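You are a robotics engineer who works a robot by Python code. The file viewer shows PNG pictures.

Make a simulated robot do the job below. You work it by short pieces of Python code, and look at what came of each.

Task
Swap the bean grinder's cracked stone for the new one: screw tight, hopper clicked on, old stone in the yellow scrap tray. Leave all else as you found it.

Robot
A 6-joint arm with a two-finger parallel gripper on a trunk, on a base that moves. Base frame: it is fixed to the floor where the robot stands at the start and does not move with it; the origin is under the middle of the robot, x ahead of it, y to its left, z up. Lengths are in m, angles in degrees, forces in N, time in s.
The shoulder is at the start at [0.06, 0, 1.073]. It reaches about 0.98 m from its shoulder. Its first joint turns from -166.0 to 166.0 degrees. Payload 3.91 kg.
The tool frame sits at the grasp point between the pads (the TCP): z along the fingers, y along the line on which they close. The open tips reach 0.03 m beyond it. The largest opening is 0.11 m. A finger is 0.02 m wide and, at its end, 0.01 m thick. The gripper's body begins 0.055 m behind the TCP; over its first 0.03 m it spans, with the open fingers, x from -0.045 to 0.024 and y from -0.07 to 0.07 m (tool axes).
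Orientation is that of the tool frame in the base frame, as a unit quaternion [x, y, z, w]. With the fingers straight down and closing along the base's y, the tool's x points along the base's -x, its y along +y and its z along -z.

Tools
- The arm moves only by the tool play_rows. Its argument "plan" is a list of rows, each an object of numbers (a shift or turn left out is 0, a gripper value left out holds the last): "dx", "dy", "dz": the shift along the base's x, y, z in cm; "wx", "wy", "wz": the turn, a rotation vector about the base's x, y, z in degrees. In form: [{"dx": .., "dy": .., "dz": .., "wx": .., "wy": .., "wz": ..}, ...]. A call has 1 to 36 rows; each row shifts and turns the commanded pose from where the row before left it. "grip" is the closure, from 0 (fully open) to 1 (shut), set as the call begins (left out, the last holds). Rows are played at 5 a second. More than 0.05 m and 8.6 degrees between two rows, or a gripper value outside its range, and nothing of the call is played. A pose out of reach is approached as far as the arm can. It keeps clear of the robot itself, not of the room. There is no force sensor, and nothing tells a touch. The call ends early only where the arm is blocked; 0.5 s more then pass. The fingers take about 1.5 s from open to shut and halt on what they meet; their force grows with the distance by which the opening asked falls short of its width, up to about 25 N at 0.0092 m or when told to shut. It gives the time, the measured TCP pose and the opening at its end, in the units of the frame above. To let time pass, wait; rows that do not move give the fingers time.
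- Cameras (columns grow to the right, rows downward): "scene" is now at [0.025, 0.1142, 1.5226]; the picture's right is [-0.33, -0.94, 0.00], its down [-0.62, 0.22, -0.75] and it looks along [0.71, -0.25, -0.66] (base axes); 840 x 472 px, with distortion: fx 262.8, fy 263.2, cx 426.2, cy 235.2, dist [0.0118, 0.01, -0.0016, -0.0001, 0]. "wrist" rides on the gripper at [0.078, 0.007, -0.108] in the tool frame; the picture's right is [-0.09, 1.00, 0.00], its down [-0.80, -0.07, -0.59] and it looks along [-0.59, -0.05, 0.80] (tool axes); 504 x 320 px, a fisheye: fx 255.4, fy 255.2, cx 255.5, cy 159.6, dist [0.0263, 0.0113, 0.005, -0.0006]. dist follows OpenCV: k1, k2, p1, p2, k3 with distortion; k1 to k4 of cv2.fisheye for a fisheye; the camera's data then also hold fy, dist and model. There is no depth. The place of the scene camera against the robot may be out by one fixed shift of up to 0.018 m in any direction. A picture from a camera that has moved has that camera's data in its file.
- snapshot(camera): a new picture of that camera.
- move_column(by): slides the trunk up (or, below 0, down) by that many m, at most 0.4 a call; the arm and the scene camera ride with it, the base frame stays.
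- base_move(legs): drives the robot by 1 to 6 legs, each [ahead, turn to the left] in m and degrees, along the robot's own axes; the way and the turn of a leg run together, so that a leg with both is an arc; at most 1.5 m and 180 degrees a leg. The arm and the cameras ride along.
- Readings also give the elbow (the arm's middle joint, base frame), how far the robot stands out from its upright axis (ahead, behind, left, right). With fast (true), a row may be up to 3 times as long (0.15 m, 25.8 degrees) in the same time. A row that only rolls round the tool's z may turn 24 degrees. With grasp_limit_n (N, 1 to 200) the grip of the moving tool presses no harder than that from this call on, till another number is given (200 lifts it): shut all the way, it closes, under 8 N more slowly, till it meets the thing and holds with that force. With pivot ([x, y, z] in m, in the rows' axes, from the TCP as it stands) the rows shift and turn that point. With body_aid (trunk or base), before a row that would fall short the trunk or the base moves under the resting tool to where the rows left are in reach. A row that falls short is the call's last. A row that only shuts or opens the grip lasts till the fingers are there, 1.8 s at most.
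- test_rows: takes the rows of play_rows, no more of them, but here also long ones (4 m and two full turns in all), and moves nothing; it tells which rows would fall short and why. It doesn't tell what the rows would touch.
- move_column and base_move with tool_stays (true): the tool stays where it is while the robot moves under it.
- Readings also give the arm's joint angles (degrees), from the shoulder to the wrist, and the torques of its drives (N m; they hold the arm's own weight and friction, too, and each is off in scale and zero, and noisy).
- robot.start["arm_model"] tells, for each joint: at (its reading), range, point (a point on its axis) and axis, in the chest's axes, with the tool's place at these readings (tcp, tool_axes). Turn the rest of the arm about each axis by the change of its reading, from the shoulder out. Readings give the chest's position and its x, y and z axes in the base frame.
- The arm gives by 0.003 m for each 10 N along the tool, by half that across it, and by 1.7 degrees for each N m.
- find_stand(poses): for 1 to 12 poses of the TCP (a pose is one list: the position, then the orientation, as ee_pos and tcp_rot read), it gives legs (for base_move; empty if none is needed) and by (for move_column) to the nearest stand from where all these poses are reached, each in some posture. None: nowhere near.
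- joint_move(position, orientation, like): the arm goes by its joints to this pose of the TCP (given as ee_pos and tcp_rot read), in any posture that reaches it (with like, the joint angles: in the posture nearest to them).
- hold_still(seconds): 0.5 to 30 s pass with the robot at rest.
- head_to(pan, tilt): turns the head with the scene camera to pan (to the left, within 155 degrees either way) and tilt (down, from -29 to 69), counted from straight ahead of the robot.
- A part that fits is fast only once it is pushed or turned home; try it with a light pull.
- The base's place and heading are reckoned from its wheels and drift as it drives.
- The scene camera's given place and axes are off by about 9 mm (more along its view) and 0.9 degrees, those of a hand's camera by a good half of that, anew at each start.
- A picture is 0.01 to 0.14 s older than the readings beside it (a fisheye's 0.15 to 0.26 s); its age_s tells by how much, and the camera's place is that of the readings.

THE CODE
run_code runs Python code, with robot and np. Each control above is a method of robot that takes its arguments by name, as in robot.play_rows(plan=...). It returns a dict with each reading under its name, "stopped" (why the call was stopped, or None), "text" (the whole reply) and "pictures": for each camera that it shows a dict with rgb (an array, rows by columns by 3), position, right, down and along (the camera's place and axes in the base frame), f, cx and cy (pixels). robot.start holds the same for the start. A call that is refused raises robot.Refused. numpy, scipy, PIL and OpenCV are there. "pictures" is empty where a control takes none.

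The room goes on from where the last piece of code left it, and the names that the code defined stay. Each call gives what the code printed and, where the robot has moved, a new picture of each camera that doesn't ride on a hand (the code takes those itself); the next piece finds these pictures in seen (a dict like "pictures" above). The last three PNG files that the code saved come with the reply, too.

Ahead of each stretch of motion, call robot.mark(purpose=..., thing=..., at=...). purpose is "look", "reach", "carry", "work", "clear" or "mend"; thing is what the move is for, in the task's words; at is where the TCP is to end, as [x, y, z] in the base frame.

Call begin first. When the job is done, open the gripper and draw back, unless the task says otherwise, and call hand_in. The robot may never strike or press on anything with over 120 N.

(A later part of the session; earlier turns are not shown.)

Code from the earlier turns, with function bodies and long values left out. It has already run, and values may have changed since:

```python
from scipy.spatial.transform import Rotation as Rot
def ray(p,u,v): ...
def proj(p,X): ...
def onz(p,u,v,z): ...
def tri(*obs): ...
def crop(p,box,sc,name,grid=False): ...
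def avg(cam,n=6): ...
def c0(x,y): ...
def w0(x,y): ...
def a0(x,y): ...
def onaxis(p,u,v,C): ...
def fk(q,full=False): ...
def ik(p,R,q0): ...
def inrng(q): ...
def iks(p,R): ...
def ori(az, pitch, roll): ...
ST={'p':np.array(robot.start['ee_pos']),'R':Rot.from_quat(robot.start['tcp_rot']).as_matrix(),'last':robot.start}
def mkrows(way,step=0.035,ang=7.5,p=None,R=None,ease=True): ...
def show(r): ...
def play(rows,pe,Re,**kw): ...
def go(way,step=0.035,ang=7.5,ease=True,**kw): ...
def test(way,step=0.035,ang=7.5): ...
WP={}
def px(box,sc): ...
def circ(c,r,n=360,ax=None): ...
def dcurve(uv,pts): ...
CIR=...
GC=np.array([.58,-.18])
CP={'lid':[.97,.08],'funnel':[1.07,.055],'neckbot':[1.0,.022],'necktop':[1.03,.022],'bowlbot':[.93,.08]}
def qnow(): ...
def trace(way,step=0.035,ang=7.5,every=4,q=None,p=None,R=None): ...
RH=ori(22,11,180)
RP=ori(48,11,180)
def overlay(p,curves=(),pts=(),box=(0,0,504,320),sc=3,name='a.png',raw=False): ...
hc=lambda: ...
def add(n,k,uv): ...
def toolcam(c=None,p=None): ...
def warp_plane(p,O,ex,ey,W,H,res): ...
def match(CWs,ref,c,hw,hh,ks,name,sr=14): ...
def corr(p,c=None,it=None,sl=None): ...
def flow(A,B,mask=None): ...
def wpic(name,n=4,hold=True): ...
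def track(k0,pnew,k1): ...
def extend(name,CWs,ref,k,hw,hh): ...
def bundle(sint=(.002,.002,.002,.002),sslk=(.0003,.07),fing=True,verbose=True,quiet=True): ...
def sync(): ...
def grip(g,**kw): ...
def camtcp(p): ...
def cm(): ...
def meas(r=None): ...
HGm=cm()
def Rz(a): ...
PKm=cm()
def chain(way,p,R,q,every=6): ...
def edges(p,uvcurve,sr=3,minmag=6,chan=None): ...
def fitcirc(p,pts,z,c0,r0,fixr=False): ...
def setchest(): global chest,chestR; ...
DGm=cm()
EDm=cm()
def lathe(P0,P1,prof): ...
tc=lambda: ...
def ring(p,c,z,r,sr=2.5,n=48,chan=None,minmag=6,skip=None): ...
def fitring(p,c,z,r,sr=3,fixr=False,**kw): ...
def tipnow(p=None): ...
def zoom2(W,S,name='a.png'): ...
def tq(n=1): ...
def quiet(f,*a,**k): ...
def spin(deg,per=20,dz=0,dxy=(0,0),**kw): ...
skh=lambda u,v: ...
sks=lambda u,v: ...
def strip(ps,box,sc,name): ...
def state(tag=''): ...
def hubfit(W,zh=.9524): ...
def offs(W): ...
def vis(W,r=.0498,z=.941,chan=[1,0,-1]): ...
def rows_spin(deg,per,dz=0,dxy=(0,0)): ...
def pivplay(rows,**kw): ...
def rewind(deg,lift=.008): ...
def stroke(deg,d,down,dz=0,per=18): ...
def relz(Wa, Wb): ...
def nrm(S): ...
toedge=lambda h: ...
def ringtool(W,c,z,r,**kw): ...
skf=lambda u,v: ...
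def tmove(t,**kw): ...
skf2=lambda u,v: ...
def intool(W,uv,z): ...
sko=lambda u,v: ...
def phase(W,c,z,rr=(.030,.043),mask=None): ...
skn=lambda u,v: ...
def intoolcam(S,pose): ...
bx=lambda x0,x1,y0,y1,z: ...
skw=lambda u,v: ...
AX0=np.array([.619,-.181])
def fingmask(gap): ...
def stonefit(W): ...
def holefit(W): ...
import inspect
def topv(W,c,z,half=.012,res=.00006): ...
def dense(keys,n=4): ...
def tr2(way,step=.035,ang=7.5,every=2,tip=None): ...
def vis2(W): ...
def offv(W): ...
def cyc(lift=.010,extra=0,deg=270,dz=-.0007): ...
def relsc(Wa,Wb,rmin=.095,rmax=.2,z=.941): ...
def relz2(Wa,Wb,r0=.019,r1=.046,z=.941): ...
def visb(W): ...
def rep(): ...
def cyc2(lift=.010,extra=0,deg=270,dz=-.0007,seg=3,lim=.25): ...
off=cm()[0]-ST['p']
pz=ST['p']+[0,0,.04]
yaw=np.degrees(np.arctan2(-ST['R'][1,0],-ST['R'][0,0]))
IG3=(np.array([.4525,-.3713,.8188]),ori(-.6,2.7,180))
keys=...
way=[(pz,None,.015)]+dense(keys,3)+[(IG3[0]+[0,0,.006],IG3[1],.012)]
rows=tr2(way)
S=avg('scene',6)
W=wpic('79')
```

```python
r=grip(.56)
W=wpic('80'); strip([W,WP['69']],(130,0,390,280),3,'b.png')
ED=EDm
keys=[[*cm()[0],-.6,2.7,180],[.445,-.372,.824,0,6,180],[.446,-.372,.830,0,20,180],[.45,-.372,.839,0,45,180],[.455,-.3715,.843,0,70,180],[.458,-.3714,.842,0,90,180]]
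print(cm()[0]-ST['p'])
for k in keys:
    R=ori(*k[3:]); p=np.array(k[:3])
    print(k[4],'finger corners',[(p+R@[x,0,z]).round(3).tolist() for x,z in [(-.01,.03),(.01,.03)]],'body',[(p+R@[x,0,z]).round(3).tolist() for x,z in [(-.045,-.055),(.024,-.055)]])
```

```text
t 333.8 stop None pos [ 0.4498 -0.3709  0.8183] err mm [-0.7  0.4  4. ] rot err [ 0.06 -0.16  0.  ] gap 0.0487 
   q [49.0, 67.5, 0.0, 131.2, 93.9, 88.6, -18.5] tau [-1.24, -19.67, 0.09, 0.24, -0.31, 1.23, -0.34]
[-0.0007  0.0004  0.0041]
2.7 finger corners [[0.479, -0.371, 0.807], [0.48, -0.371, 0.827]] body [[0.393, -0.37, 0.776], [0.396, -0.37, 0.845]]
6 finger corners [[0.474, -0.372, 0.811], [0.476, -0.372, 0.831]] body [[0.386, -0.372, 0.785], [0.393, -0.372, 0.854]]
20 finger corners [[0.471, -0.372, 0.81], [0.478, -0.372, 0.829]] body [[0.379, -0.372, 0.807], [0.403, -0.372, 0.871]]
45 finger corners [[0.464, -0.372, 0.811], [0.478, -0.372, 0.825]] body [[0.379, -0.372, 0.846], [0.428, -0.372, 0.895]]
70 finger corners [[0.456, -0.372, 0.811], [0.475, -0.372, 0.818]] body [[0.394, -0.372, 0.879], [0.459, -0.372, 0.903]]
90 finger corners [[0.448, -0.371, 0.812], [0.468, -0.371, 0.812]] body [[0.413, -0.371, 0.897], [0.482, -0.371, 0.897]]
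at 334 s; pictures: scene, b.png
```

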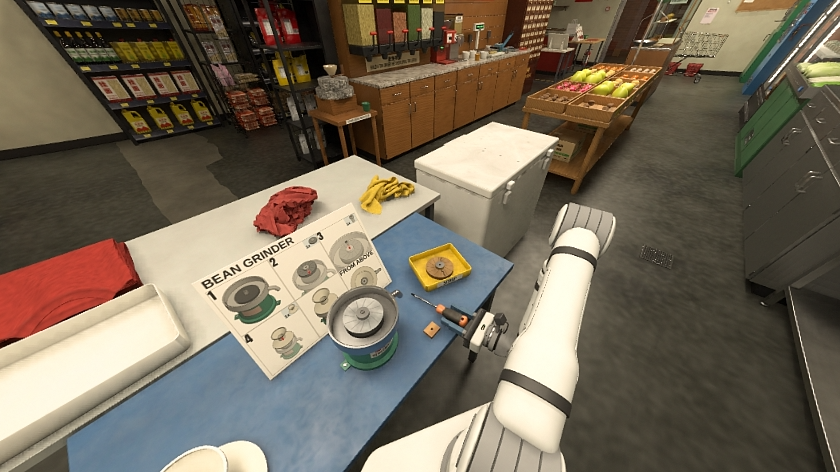

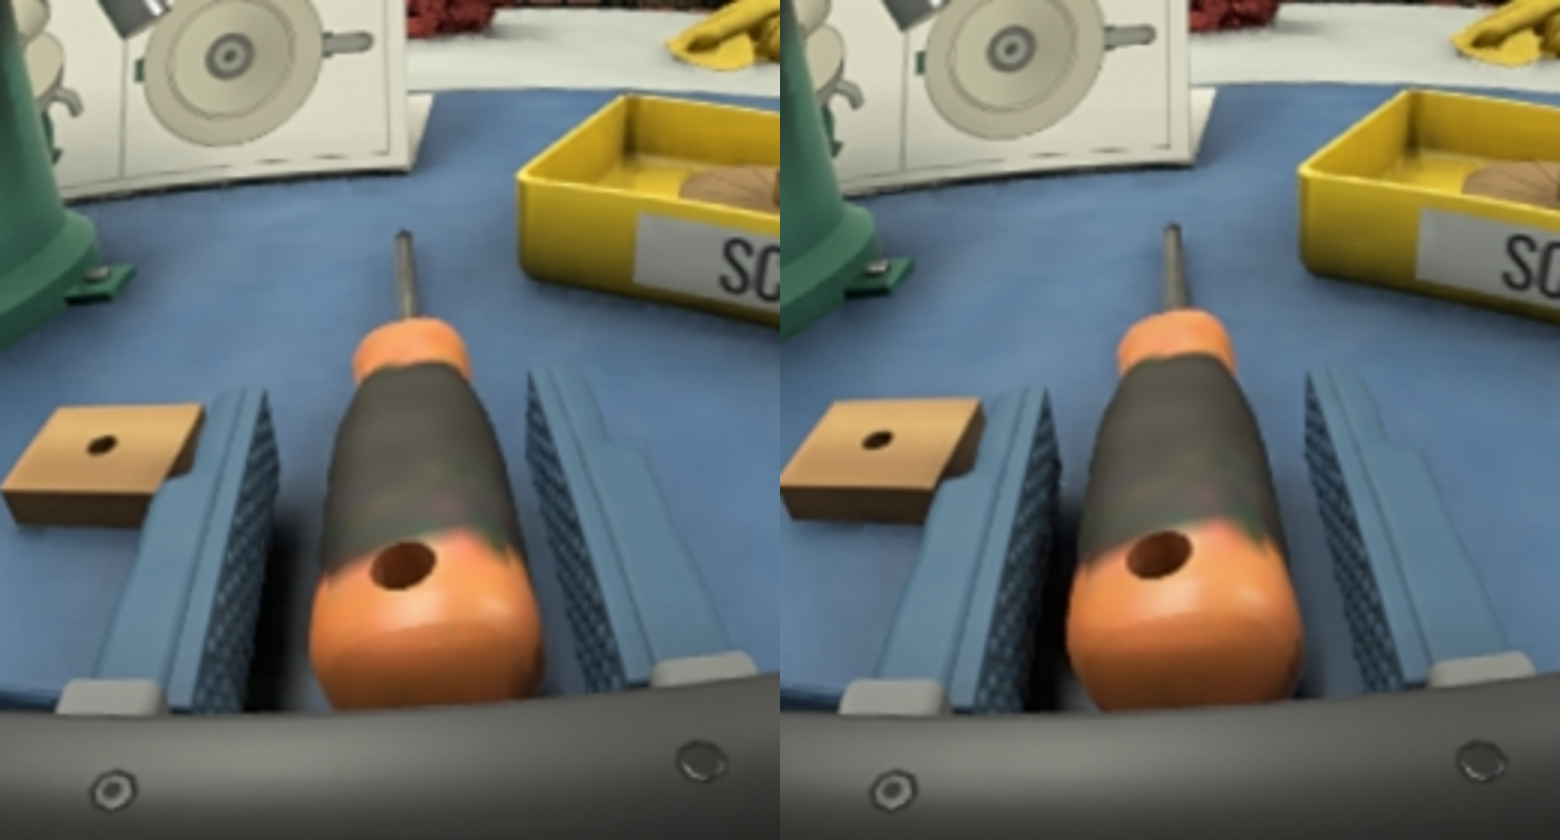

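```python
ST['p']=cm()[0]+[.0005,0,0]
Y=-.3748
keys=[[*ST['p'],-.6,2.7,180],[.445,-.3738,.824,0,7,180],[.444,Y,.830,0,20,180],[.448,Y,.839,0,45,180],[.452,Y,.843,0,70,180],[.455,Y,.842,0,90,180]]
way=[(k[:3],ori(*k[3:])) for k in keys[1:]]
rows=tr2(way,ang=5,every=1,tip=np.array([0,0,.03])); print(len(rows), robot.test_rows(plan=rows)['text'])
```

```text
0 [ 0.447 -0.373  0.822] [ 49.  66. 132.  94.  86. -18.] True tip [ 0.477 -0.373  0.819] r 0.238 cam [ 0.347 -0.372  0.909]
1 [ 0.445 -0.374  0.825] [ 49.  62. 134.  95.  81. -16.] True tip [ 0.474 -0.374  0.82 ] r 0.241 cam [ 0.352 -0.374  0.921]
2 [ 0.444 -0.374  0.828] [ 49.  59. 135.  97.  76. -15.] True tip [ 0.473 -0.374  0.82 ] r 0.242 cam [ 0.36  -0.374  0.931]
3 [ 0.444 -0.375  0.83 ] [ 48.  56. 137.  98.  72. -14.] True tip [ 0.472 -0.375  0.82 ] r 0.243 cam [ 0.369 -0.375  0.94 ]
4 [ 0.445 -0.375  0.832] [ 47.  53. 138. 100.  67. -12.] True tip [ 0.472 -0.375  0.819] r 0.243 cam [ 0.379 -0.375  0.947]
5 [ 0.445 -0.375  0.833] [ 45.  50. 139. 102.  62. -10.] True tip [ 0.472 -0.375  0.819] r 0.243 cam [ 0.39  -0.375  0.954]
6 [ 0.446 -0.375  0.835] [ 43.  47. 140. 103.  57.  -8.] True tip [ 0.471 -0.375  0.818] r 0.244 cam [ 0.401 -0.375  0.96 ]
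7 [ 0.447 -0.375  0.837] [ 41.  44. 141. 104.  52.  -6.] True tip [ 0.47  -0.375  0.818] r 0.244 cam [ 0.412 -0.375  0.965]
8 [ 0.448 -0.375  0.839] [ 39.  41. 141. 105.  47.  -3.] True tip [ 0.469 -0.375  0.818] r 0.245 cam [ 0.424 -0.375  0.97 ]
9 [ 0.449 -0.375  0.84 ] [ 37.  39. 141. 105.  41.   0.] True tip [ 0.468 -0.375  0.817] r 0.245 cam [ 0.436 -0.375  0.972]
10 [ 0.449 -0.375  0.84 ] [ 34.  37. 141. 105.  36.   4.] True tip [ 0.467 -0.375  0.816] r 0.246 cam [ 0.448 -0.375  0.974]
11 [ 0.45  -0.375  0.841] [ 32.  35. 141. 103.  30.   8.] True tip [ 0.466 -0.375  0.816] r 0.247 cam [ 0.46  -0.375  0.974]
12 [ 0.451 -0.375  0.842] [ 29.  33. 140.  99.  25.  15.] True tip [ 0.464 -0.375  0.815] r 0.248 cam [ 0.472 -0.375  0.973]
13 [ 0.452 -0.375  0.843] [ 26.  32. 139.  93.  20.  24.] True tip [ 0.463 -0.375  0.815] r 0.249 cam [ 0.484 -0.375  0.972]
14 [ 0.452 -0.375  0.843] [ 24.  32. 138.  81.  15.  38.] True tip [ 0.461 -0.375  0.814] r 0.25 cam [ 0.496 -0.375  0.969]
15 [ 0.453 -0.375  0.843] [ 21.  31. 136.  61.  12.  61.] True tip [ 0.459 -0.375  0.813] r 0.251 cam [ 0.507 -0.375  0.965]
16 [ 0.454 -0.375  0.842] [ 19.  31. 135.  33.  11.  91.] True tip [ 0.458 -0.375  0.813] r 0.252 cam [ 0.518 -0.375  0.959]
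17 [ 0.455 -0.375  0.842] [ 17.  32. 133.   8.  14. 117.] True tip [ 0.456 -0.375  0.812] r 0.253 cam [ 0.528 -0.375  0.953]
18 [ 0.455 -0.375  0.842] [ 15.  32. 132.  -0.  15. 126.] True tip [ 0.455 -0.375  0.812] r 0.254 cam [ 0.533 -0.375  0.95 ]
19 every row is in reach
at 334 s; pictures: scene
```

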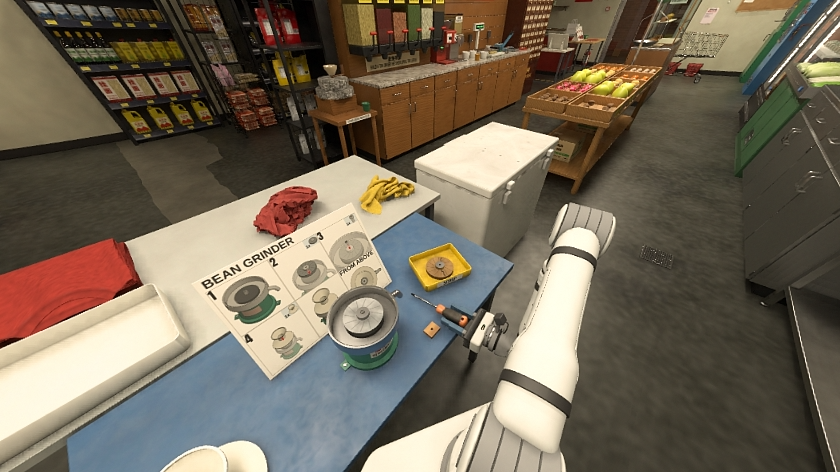

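```python
way[3]=(way[3][0],way[3][1],.00095); way[4]=(way[4][0],way[4][1],.00032)
rows,_,_=mkrows(way,.035,5); print(len(rows))
robot.mark(purpose="reach",thing="screwdriver, crosswise grip from above",at=[.455,Y,.837])
r=go(way,ang=5)
W=wpic('81'); print(cm()[0])
for k in ['14','15','16']: print(k,camtcp(WP[k])[0],np.degrees(np.arctan2(-camtcp(WP[k])[1][1,0],-camtcp(WP[k])[1][0,0])))
strip([W,WP['15']],(130,0,390,280),3,'b.png')
```

```text
26
t 340.0 stop None pos [ 0.4542 -0.3751  0.842 ] err mm [-0.8 -0.3 -0. ] rot err [-0.02  0.05 -0.03] gap 0.0487 
   q [15.6, 31.7, 0.0, 132.4, 0.0, 15.9, 126.2] tau [-0.84, -16.73, 0.49, -4.31, 0.15, -0.15, -0.43]
[ 0.4543 -0.3756  0.8419]
14 [ 0.4526 -0.3706  0.8458] -179.89546707819613
15 [ 0.4585 -0.3726  0.8366] 179.42487274564826
16 [ 0.4445 -0.3703  0.8209] 179.8925351510751
at 340 s; pictures: scene, b.png
```

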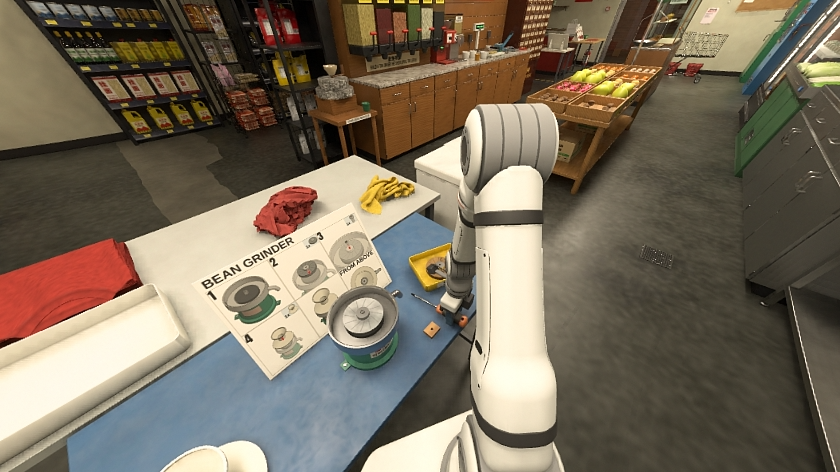

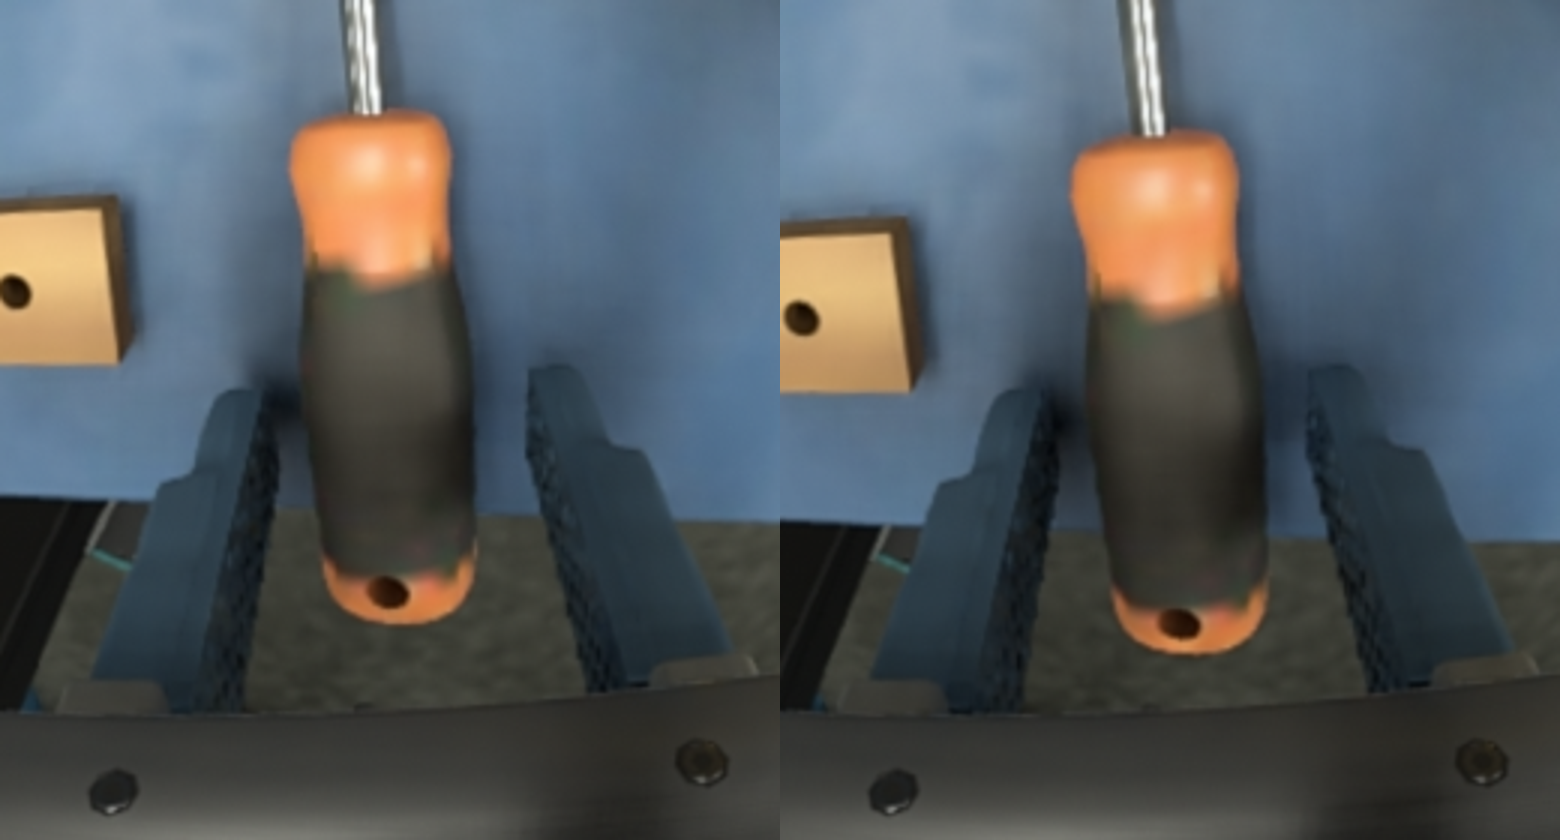

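```python
r=go([(ST['p']+[.003,.0012,-.005],Rz(-.5)@ST['R'])],step=.004)
r=grip(1.0)
W=wpic('82'); print(cm()[0]); 
strip([W,WP['14'],WP['13']],(150,0,370,280),3,'b.png')
for k in ['11','12','13']: print(k,camtcp(WP[k])[0],np.degrees(np.arctan2(-camtcp(WP[k])[1][1,0],-camtcp(WP[k])[1][0,0])))
p0=ST['p']+[0,0,.03]
keys=[[*p0,-180.5,90,0],[.465,-.40,.92,-165,90,0],[.51,-.455,.95,-110,90,0],[.62,-.49,.95,-40,90,0],[.75,-.52,.92,30,90,0],[*(DGm[0]+[0,0,.04]),73.7,90,0]]
way=[(p0,None,.02)]+dense(keys,1)+[(DGm[0]+[0,0,.008],None,.015)]
rows=tr2(way,ang=8.4,every=2,tip=np.array([.16,0,.03])); print(len(rows), robot.test_rows(plan=rows[:36])['text'])
```

```text
t 341.2 stop None pos [ 0.4584 -0.3733  0.8377] err mm [0.4 0.3 0.7] rot err [-0.05  0.04  0.03] gap 0.0487 
   q [15.1, 32.7, 0.0, 132.2, -0.1, 15.1, 127.4] tau [-1.2, -18.07, -0.13, -4.56, 0.11, -0.11, -0.37]
t 341.9 stop None pos [ 0.4584 -0.3735  0.8375] err mm [0.4 0.1 0.5] rot err [-0.04  0.04  0.04] gap 0.0328 
   q [15.1, 32.8, 0.0, 132.1, -0.1, 15.2, 127.4] tau [-1.23, -17.86, 0.4, -4.58, -0.03, -0.13, -0.22]
[ 0.4585 -0.3735  0.8375]
11 [ 0.5778 -0.5592  1.0232] -20.31574578214963
12 [ 0.8242 -0.5282  0.8842] 74.47952283764423
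13 [ 0.8298 -0.5167  0.8371] 73.5593813939984
0 [ 0.458 -0.374  0.847] [ 15.  31. 132.  -0.  16. 127.] True tip [ 0.618 -0.375  0.817] r 0.194 cam [ 0.536 -0.374  0.955]
2 [ 0.462 -0.388  0.896] [ 16.  25. 130.  -0.  25. 118.] True tip [ 0.62  -0.366  0.866] r 0.185 cam [ 0.539 -0.377  1.004]
4 [ 0.473 -0.41   0.925] [ 16.  24. 125.  -0.  31. 101.] True tip [ 0.618 -0.343  0.895] r 0.162 cam [ 0.544 -0.377  1.033]
6 [ 0.487 -0.426  0.934] [ 16.  24. 121.  -0.  34.  84.] True tip [ 0.607 -0.321  0.904] r 0.14 cam [ 0.545 -0.375  1.042]
8 [ 0.5   -0.443  0.943] [ 16.  26. 117.  -0.  37.  68.] True tip [ 0.585 -0.307  0.913] r 0.131 cam [ 0.541 -0.377  1.051]
10 [ 0.518 -0.457  0.95 ] [ 15.  27. 113.  -0.  40.  52.] True tip [ 0.559 -0.303  0.92 ] r 0.136 cam [ 0.538 -0.382  1.058]
12 [ 0.544 -0.466  0.95 ] [ 13.  30. 108.  -0.  42.  37.] True tip [ 0.54  -0.306  0.92 ] r 0.148 cam [ 0.542 -0.388  1.058]
14 [ 0.57  -0.474  0.95 ] [ 12.  32. 104.  -0.  44.  22.] True tip [ 0.52  -0.322  0.92 ] r 0.173 cam [ 0.546 -0.4    1.058]
16 [ 0.597 -0.483  0.95 ] [10. 35. 99. -0. 46.  6.] True tip [ 0.505 -0.352  0.92 ] r 0.205 cam [ 0.552 -0.419  1.058]
18 [ 0.623 -0.491  0.949] [ 9. 38. 94. -0. 49. -9.] True tip [ 0.498 -0.392  0.919] r 0.243 cam [ 0.562 -0.443  1.057]
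20 [ 0.654 -0.498  0.942] [  7.  41.  88.  -0.  51. -24.] True tip [ 0.506 -0.439  0.912] r 0.282 cam [ 0.582 -0.469  1.05 ]
22 [ 0.686 -0.505  0.935] [  6.  45.  81.  -0.  54. -39.] True tip [ 0.526 -0.492  0.905] r 0.325 cam [ 0.608 -0.499  1.043]
24 [ 0.717 -0.512  0.928] [  4.  50.  74.  -0.  56. -54.] True tip [ 0.56  -0.546  0.898] r 0.369 cam [ 0.64  -0.529  1.036]
26 [ 0.748 -0.519  0.921] [  3.  54.  66.  -0.  60. -70.] True tip [ 0.608 -0.597  0.891] r 0.416 cam [ 0.679 -0.557  1.029]
28 [ 0.778 -0.519  0.905] [  1.  59.  58.  -0.  63. -85.] True tip [ 0.666 -0.633  0.875] r 0.455 cam [ 0.724 -0.575  1.013]
30 [ 0.809 -0.518  0.888] [  -0.   65.   49.   -0.   66. -100.] True tip [ 0.735 -0.659  0.858] r 0.492 cam [ 0.773 -0.587  0.996]
32 [ 0.83  -0.517  0.867] [  -1.   71.   40.   -0.   69. -110.] True tip [ 0.785 -0.67   0.837] r 0.517 cam [ 0.808 -0.592  0.975]
34 [ 0.83  -0.517  0.845] [  -1.   73.   40.   -0.   67. -110.] True tip [ 0.785 -0.67   0.815] r 0.517 cam [ 0.808 -0.592  0.953]
35 every row is in reach
at 342 s; pictures: scene, b.png
```

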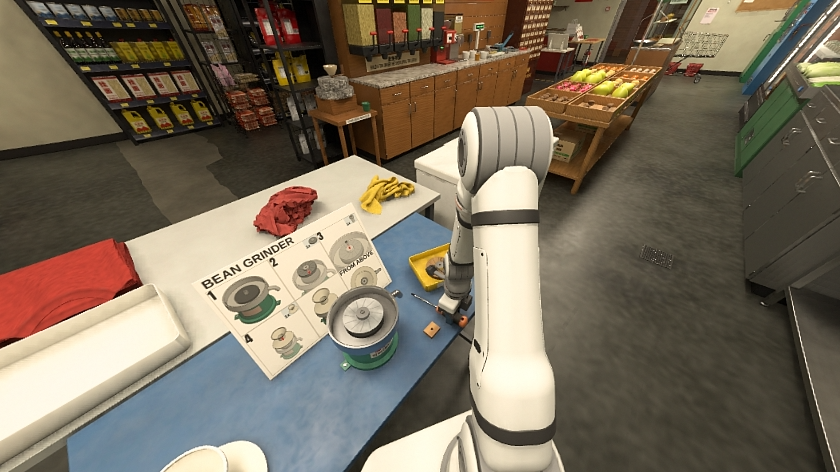

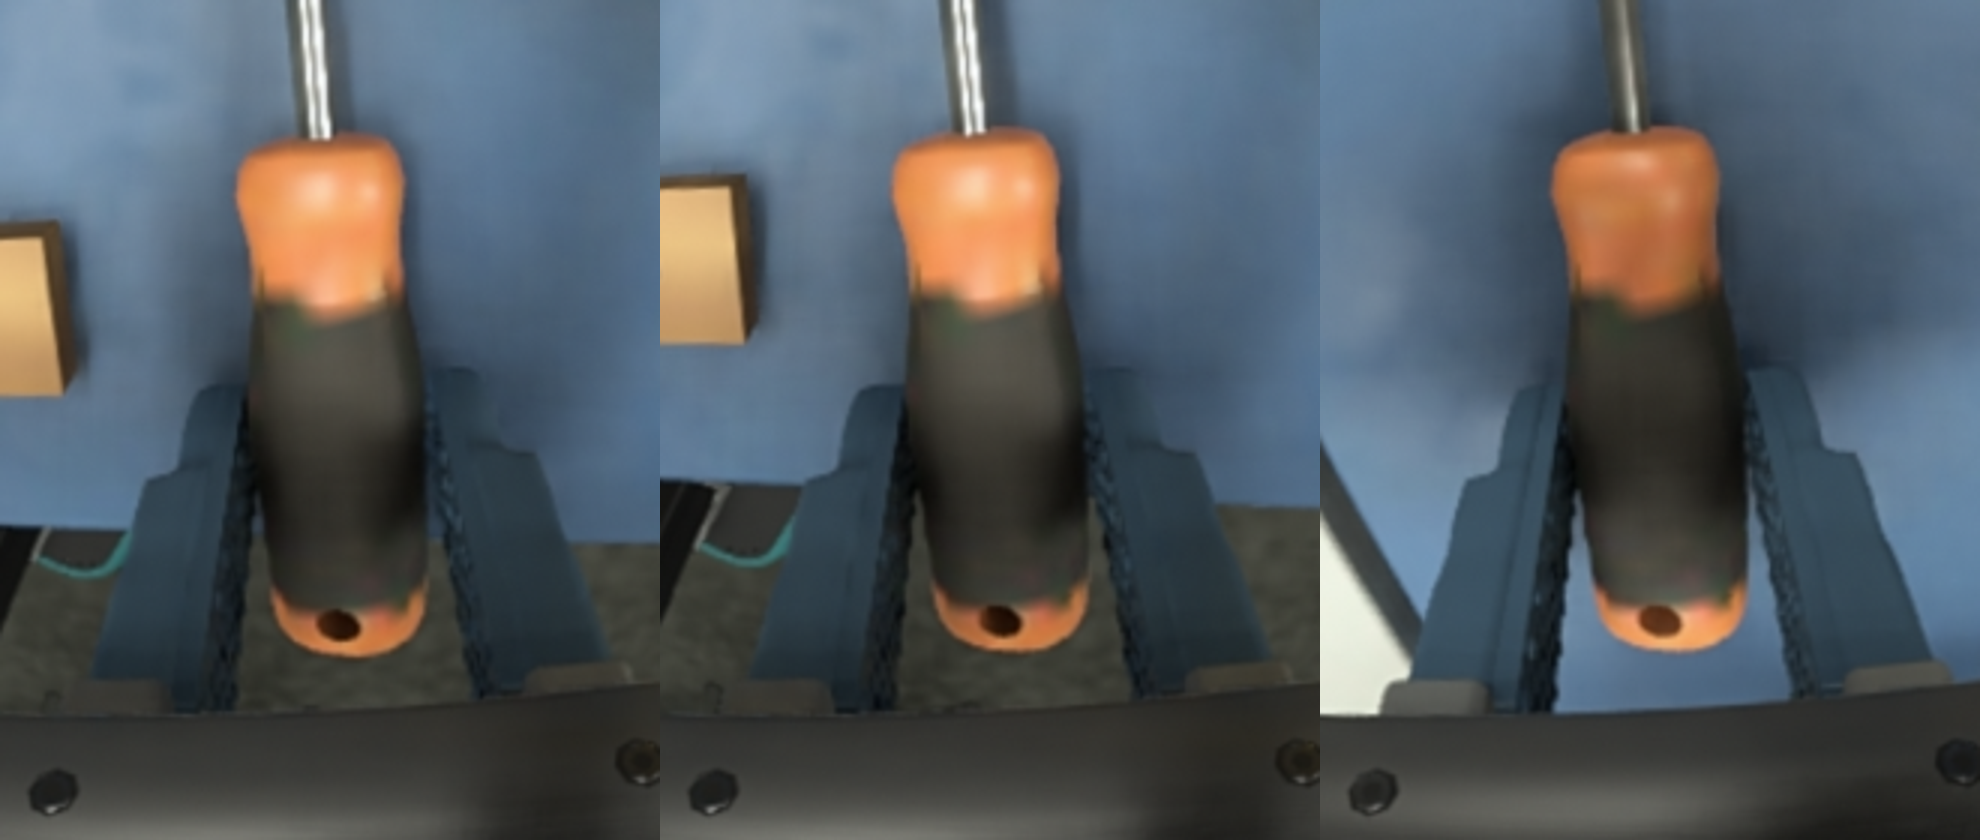

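```python
keys=[[*p0,-180.5,90,0],[.462,-.42,.92,-165,90,0],[.505,-.485,.95,-110,90,0],[.62,-.505,.95,-40,90,0],[.75,-.52,.925,30,90,0],[*(DGm[0]+[0,0,.04]),73.7,90,0]]
way=[(p0,None,.02)]+dense(keys,1)+[(DGm[0]+[0,0,.005],None,.015)]
rows,_,_=mkrows(way,.035,8.45); t=robot.test_rows(plan=rows[:36])['text']; print(len(rows),t)
assert len(rows)<=36 and 'every row' in t
robot.mark(purpose="carry",thing="screwdriver back to its place",at=[float(x) for x in DGm[0]])
r=go(way,ang=8.45)
W=wpic('83'); print(cm()[0]-DGm[0])
strip([W,WP['13']],(60,0,460,280),2,'b.png')
```

```text
36 every row is in reach
t 350.1 stop None pos [ 0.8315 -0.517   0.8442] err mm [ 1.7 -0.3  2.1] rot err [-0.04  0.18 -0.46] gap 0.0327 
   q [-1.4, 72.5, 0.0, 40.4, -0.2, 67.2, -110.0] tau [-1.34, -30.46, 0.0, -10.4, -0.12, 0.03, -0.39]
[ 0.0015 -0.001   0.006 ]
at 351 s; pictures: scene, b.png
```

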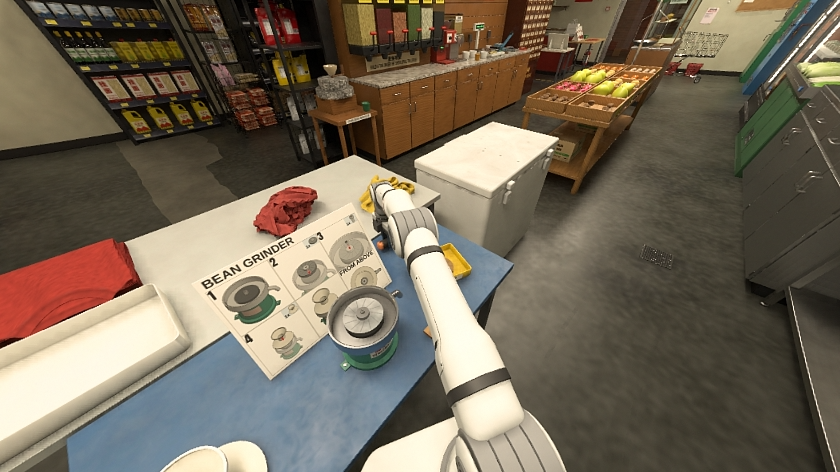

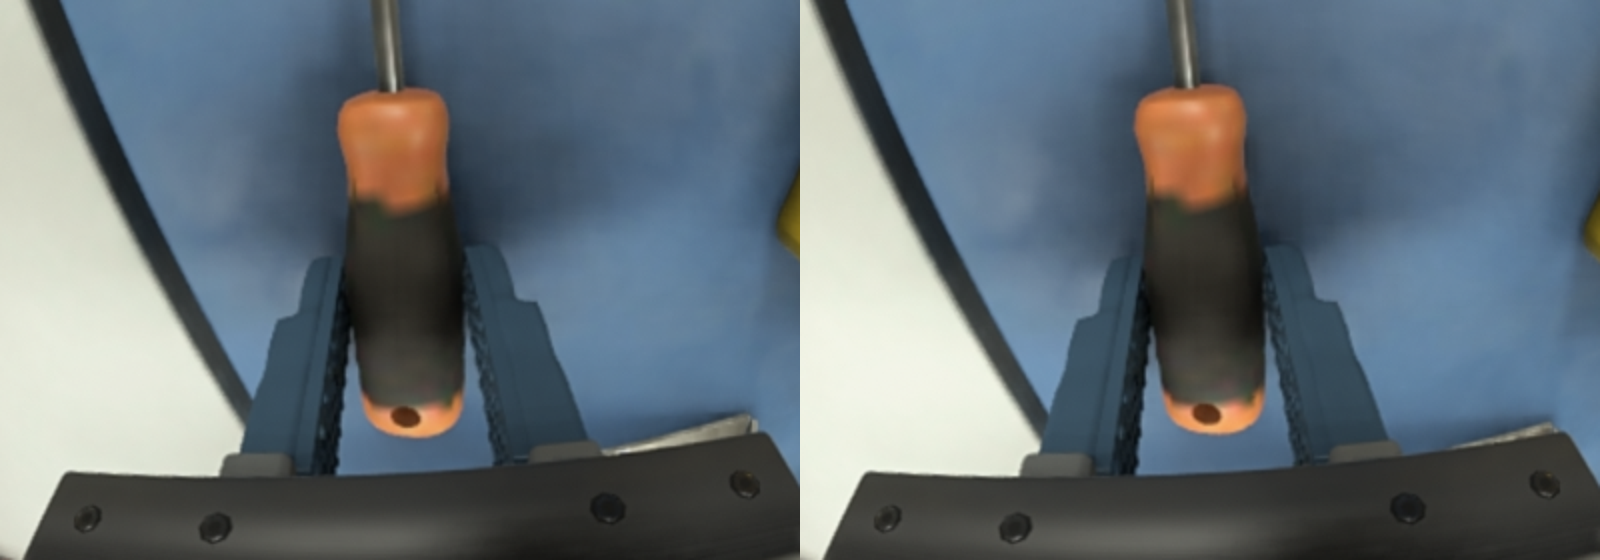

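```python
r=go([(ST['p']+[-.0015,.0005,-.006],None)],step=.004)
r=grip(.56)
W=wpic('84'); print(cm()[0]-DGm[0])
strip([W,WP['13']],(60,0,460,280),2,'b.png')
strip([WP['6'],WP['7'],WP['8']],(90,0,420,320),2,'a.png')
for k in ['4','5','6','7','8','9','10']: print(k,camtcp(WP[k])[0],camtcp(WP[k])[1][:,2])
print(robot.start['arm_model'])
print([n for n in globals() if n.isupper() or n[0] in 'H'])
```

```text
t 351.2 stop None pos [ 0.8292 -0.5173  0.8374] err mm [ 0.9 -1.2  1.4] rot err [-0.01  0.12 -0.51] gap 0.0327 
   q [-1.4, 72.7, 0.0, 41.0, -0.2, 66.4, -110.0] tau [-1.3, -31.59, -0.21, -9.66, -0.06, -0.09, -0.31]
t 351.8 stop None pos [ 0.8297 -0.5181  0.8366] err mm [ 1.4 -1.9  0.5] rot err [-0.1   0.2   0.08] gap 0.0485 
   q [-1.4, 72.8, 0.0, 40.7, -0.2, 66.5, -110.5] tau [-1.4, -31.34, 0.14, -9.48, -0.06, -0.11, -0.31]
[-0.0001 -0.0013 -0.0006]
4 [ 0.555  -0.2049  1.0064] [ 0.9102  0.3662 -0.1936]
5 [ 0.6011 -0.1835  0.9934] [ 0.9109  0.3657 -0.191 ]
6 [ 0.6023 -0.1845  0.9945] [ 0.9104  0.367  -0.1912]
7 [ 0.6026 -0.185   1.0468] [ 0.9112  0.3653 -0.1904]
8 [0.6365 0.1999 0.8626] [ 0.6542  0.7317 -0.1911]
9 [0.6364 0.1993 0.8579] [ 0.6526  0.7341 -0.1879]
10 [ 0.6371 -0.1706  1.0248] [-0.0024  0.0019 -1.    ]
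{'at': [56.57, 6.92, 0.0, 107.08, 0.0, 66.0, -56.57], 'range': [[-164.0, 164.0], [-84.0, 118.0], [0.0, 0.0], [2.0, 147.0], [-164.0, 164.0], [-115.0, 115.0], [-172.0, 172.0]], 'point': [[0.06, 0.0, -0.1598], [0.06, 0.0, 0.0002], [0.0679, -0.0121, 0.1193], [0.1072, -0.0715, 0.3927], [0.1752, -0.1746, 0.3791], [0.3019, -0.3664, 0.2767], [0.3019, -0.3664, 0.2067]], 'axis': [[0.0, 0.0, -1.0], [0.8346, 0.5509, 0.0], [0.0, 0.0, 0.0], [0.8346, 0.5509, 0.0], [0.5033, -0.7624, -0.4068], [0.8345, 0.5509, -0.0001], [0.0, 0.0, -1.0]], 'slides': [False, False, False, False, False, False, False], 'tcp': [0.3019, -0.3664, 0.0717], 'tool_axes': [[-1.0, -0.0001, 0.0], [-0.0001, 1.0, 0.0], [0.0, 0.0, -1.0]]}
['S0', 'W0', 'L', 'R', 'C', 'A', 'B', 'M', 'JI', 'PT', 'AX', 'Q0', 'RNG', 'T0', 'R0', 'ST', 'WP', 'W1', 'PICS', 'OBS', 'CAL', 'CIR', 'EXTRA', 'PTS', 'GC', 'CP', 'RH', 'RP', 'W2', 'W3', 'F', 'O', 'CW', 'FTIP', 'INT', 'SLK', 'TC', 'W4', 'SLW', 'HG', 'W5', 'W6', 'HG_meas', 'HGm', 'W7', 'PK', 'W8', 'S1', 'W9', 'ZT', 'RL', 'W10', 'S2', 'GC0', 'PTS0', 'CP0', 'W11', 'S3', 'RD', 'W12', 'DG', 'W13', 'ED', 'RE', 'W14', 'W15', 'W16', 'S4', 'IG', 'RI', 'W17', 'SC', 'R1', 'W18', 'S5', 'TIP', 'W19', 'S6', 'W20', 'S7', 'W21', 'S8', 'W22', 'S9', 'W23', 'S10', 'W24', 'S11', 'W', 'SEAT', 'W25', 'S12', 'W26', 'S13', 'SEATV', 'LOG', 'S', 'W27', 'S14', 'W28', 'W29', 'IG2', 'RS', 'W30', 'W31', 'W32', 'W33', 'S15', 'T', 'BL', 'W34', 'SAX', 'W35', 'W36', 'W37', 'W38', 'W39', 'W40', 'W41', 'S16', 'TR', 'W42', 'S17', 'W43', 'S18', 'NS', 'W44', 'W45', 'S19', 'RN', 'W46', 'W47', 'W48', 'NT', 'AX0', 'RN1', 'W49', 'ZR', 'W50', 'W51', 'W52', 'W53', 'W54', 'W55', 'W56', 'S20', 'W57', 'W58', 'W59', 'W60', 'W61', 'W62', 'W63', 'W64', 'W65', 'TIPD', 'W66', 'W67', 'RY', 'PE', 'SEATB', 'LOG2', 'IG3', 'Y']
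at 352 s; pictures: scene, b.png, a.png
```

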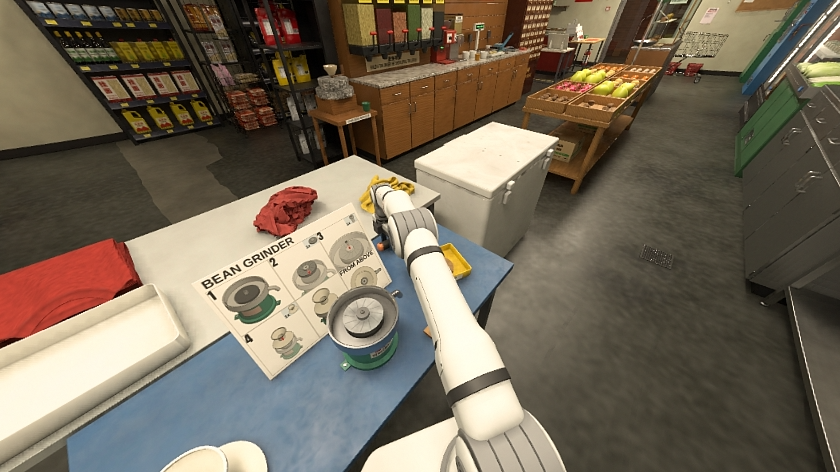

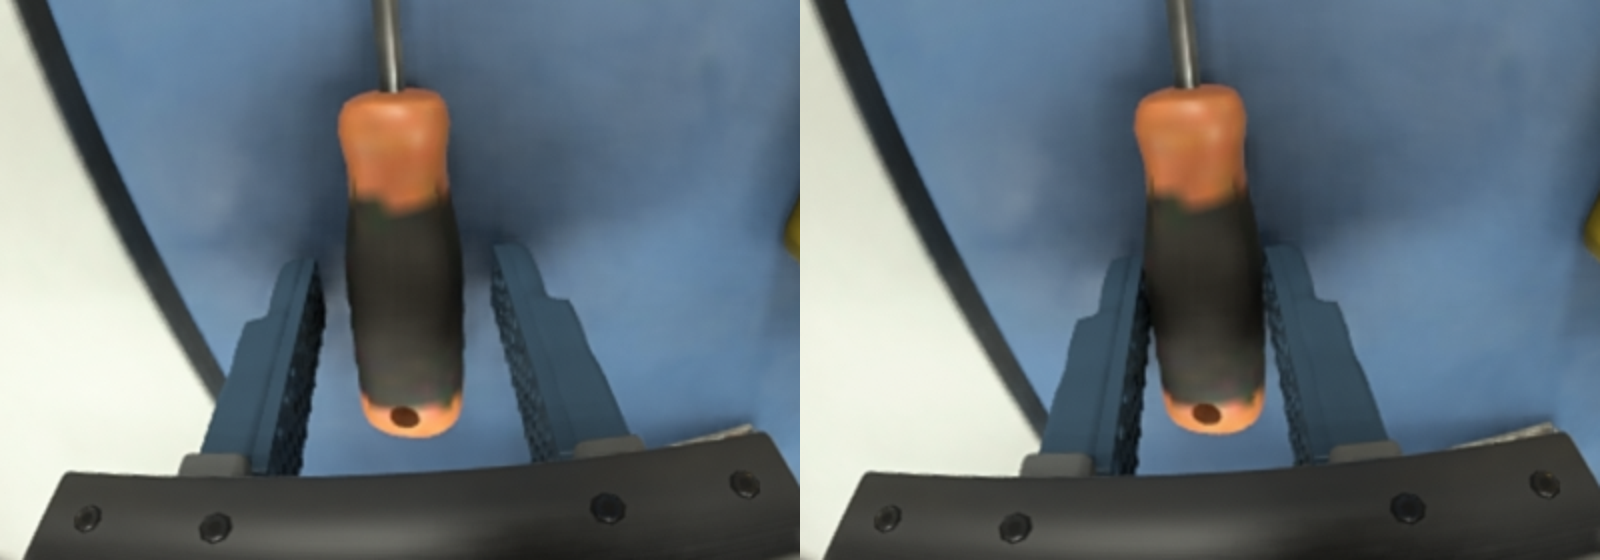

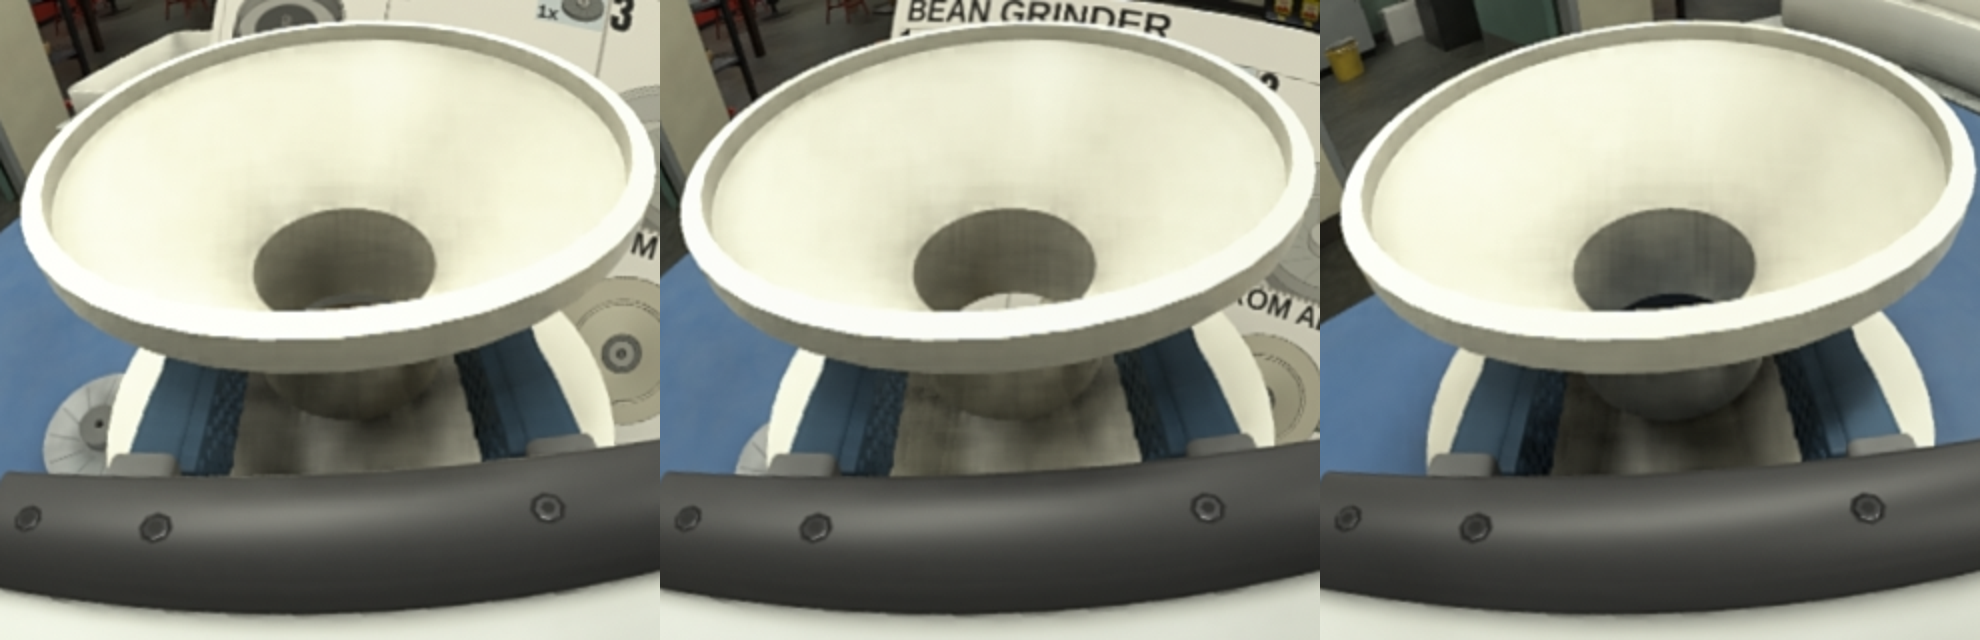

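```python
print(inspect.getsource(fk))
HA=np.array([.645,.208]); 
print(CIR if len(str(CIR))<1500 else type(CIR), GC, CP, RH, RP)
axT=HGm[1].T@(np.array([.619,-.179,.9945])-HGm[0]); print('axis in tool',axT)
HA=(PKm[0]+PKm[1]@axT)[:2]; print('park axis',HA)
def hp(ax,z,az,back=0,pitch=11):
    R=ori(az,pitch,180); return np.r_[ax,z]-R@axT-R[:,2]*back,R
def best(p,R):
    out=[]
    for s in ([-50,50,130,0,-80,0],[-50,50,130,60,-80,0],[-50,50,130,-60,-80,0],[-50,50,130,120,80,0],[-50,50,130,-120,80,0],[-50,50,130,170,80,0],[0,50,130,100,80,0],[0,50,130,-80,-80,150]):
        q,e=ik(p,R,s); q=(q+180)%360-180
        if e<1e-3 and q[2]>0 and not any(np.abs(q-o).max()<1 for o in out): out.append(q)
    return [(o.round(0).tolist(),inrng(o)) for o in out]
for az in (20,35,48,60,70):
    for nm,pp in (('pre',hp(HA,.858,az,.095)),('park',hp(HA,.858,az)),('seat',hp(AX0,.9945,az-26)),('back',hp(AX0,.9945,az-26,.095))):
        print(az,nm,'wrist',(pp[0]-pp[1][:,2]*.205).round(3),best(*pp))
print(ST['last']['text'])
```

```text
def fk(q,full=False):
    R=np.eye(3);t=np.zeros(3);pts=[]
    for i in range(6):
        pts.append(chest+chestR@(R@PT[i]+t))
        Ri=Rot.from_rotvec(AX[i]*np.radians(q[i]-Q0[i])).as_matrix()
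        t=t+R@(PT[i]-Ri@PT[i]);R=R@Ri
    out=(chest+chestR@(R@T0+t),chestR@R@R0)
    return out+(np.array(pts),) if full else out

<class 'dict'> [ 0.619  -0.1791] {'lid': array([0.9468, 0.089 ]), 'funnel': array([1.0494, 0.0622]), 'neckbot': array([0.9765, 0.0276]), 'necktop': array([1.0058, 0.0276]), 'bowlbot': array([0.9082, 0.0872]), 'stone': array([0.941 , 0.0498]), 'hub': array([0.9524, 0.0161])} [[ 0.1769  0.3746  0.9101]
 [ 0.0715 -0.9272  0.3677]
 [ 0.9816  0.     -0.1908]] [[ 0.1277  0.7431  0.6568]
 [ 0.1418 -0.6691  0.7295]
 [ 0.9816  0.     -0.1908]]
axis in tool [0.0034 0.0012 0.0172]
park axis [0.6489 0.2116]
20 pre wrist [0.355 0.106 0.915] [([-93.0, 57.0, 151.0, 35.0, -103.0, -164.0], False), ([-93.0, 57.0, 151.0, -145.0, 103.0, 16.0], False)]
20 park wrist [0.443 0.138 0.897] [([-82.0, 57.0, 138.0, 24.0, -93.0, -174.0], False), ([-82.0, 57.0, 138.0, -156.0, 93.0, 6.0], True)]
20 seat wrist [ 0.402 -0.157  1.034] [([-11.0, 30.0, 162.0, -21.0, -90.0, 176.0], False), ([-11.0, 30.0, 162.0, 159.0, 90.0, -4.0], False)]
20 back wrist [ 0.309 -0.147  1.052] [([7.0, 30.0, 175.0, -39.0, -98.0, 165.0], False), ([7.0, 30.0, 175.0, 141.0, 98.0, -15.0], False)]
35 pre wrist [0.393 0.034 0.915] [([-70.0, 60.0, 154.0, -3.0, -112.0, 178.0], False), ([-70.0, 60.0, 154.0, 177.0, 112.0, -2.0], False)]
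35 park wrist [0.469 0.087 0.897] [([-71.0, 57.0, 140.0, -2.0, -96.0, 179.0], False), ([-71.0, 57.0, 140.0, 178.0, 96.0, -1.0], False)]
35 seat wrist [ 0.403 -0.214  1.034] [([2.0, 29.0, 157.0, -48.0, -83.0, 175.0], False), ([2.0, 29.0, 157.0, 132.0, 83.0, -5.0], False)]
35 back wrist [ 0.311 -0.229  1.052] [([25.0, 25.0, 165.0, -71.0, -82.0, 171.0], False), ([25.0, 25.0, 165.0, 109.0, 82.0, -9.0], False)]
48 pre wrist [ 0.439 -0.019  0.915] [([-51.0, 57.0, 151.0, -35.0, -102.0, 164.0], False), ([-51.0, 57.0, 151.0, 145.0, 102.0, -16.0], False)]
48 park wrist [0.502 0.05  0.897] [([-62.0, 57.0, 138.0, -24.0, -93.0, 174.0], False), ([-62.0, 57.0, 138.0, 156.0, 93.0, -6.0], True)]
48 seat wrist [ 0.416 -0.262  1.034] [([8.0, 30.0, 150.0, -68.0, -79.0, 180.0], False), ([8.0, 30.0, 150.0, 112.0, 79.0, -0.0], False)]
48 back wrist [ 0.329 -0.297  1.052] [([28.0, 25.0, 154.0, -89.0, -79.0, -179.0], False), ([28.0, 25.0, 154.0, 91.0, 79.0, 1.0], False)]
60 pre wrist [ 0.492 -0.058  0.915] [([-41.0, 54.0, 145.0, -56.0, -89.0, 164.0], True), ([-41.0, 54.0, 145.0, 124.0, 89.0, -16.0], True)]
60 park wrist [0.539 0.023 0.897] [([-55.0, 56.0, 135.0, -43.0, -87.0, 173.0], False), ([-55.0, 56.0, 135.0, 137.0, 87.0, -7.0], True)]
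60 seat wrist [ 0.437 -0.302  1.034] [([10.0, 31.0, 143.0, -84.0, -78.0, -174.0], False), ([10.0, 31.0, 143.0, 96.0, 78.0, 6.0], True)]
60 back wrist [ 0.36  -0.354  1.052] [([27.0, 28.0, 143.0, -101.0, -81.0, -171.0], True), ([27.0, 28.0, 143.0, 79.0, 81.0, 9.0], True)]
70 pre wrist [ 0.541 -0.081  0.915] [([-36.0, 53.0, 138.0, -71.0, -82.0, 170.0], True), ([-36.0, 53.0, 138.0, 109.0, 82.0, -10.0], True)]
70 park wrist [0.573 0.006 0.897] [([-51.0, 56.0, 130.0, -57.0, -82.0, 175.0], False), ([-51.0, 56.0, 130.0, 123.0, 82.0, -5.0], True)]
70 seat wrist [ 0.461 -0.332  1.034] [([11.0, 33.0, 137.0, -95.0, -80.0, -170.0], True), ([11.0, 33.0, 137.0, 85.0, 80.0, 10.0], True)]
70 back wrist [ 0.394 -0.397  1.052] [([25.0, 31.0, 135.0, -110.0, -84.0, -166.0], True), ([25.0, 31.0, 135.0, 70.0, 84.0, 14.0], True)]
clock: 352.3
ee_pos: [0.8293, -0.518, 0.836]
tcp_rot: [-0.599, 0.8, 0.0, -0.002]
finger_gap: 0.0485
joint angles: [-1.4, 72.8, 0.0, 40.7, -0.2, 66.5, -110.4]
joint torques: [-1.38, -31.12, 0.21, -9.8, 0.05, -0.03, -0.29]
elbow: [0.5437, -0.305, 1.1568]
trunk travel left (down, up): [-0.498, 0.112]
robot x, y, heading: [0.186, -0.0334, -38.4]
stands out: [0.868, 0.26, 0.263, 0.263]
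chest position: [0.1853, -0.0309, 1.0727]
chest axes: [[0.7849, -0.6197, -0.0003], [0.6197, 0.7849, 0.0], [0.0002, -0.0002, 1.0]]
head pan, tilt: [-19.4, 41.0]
at 352 s; pictures: none, as the robot has not moved
```

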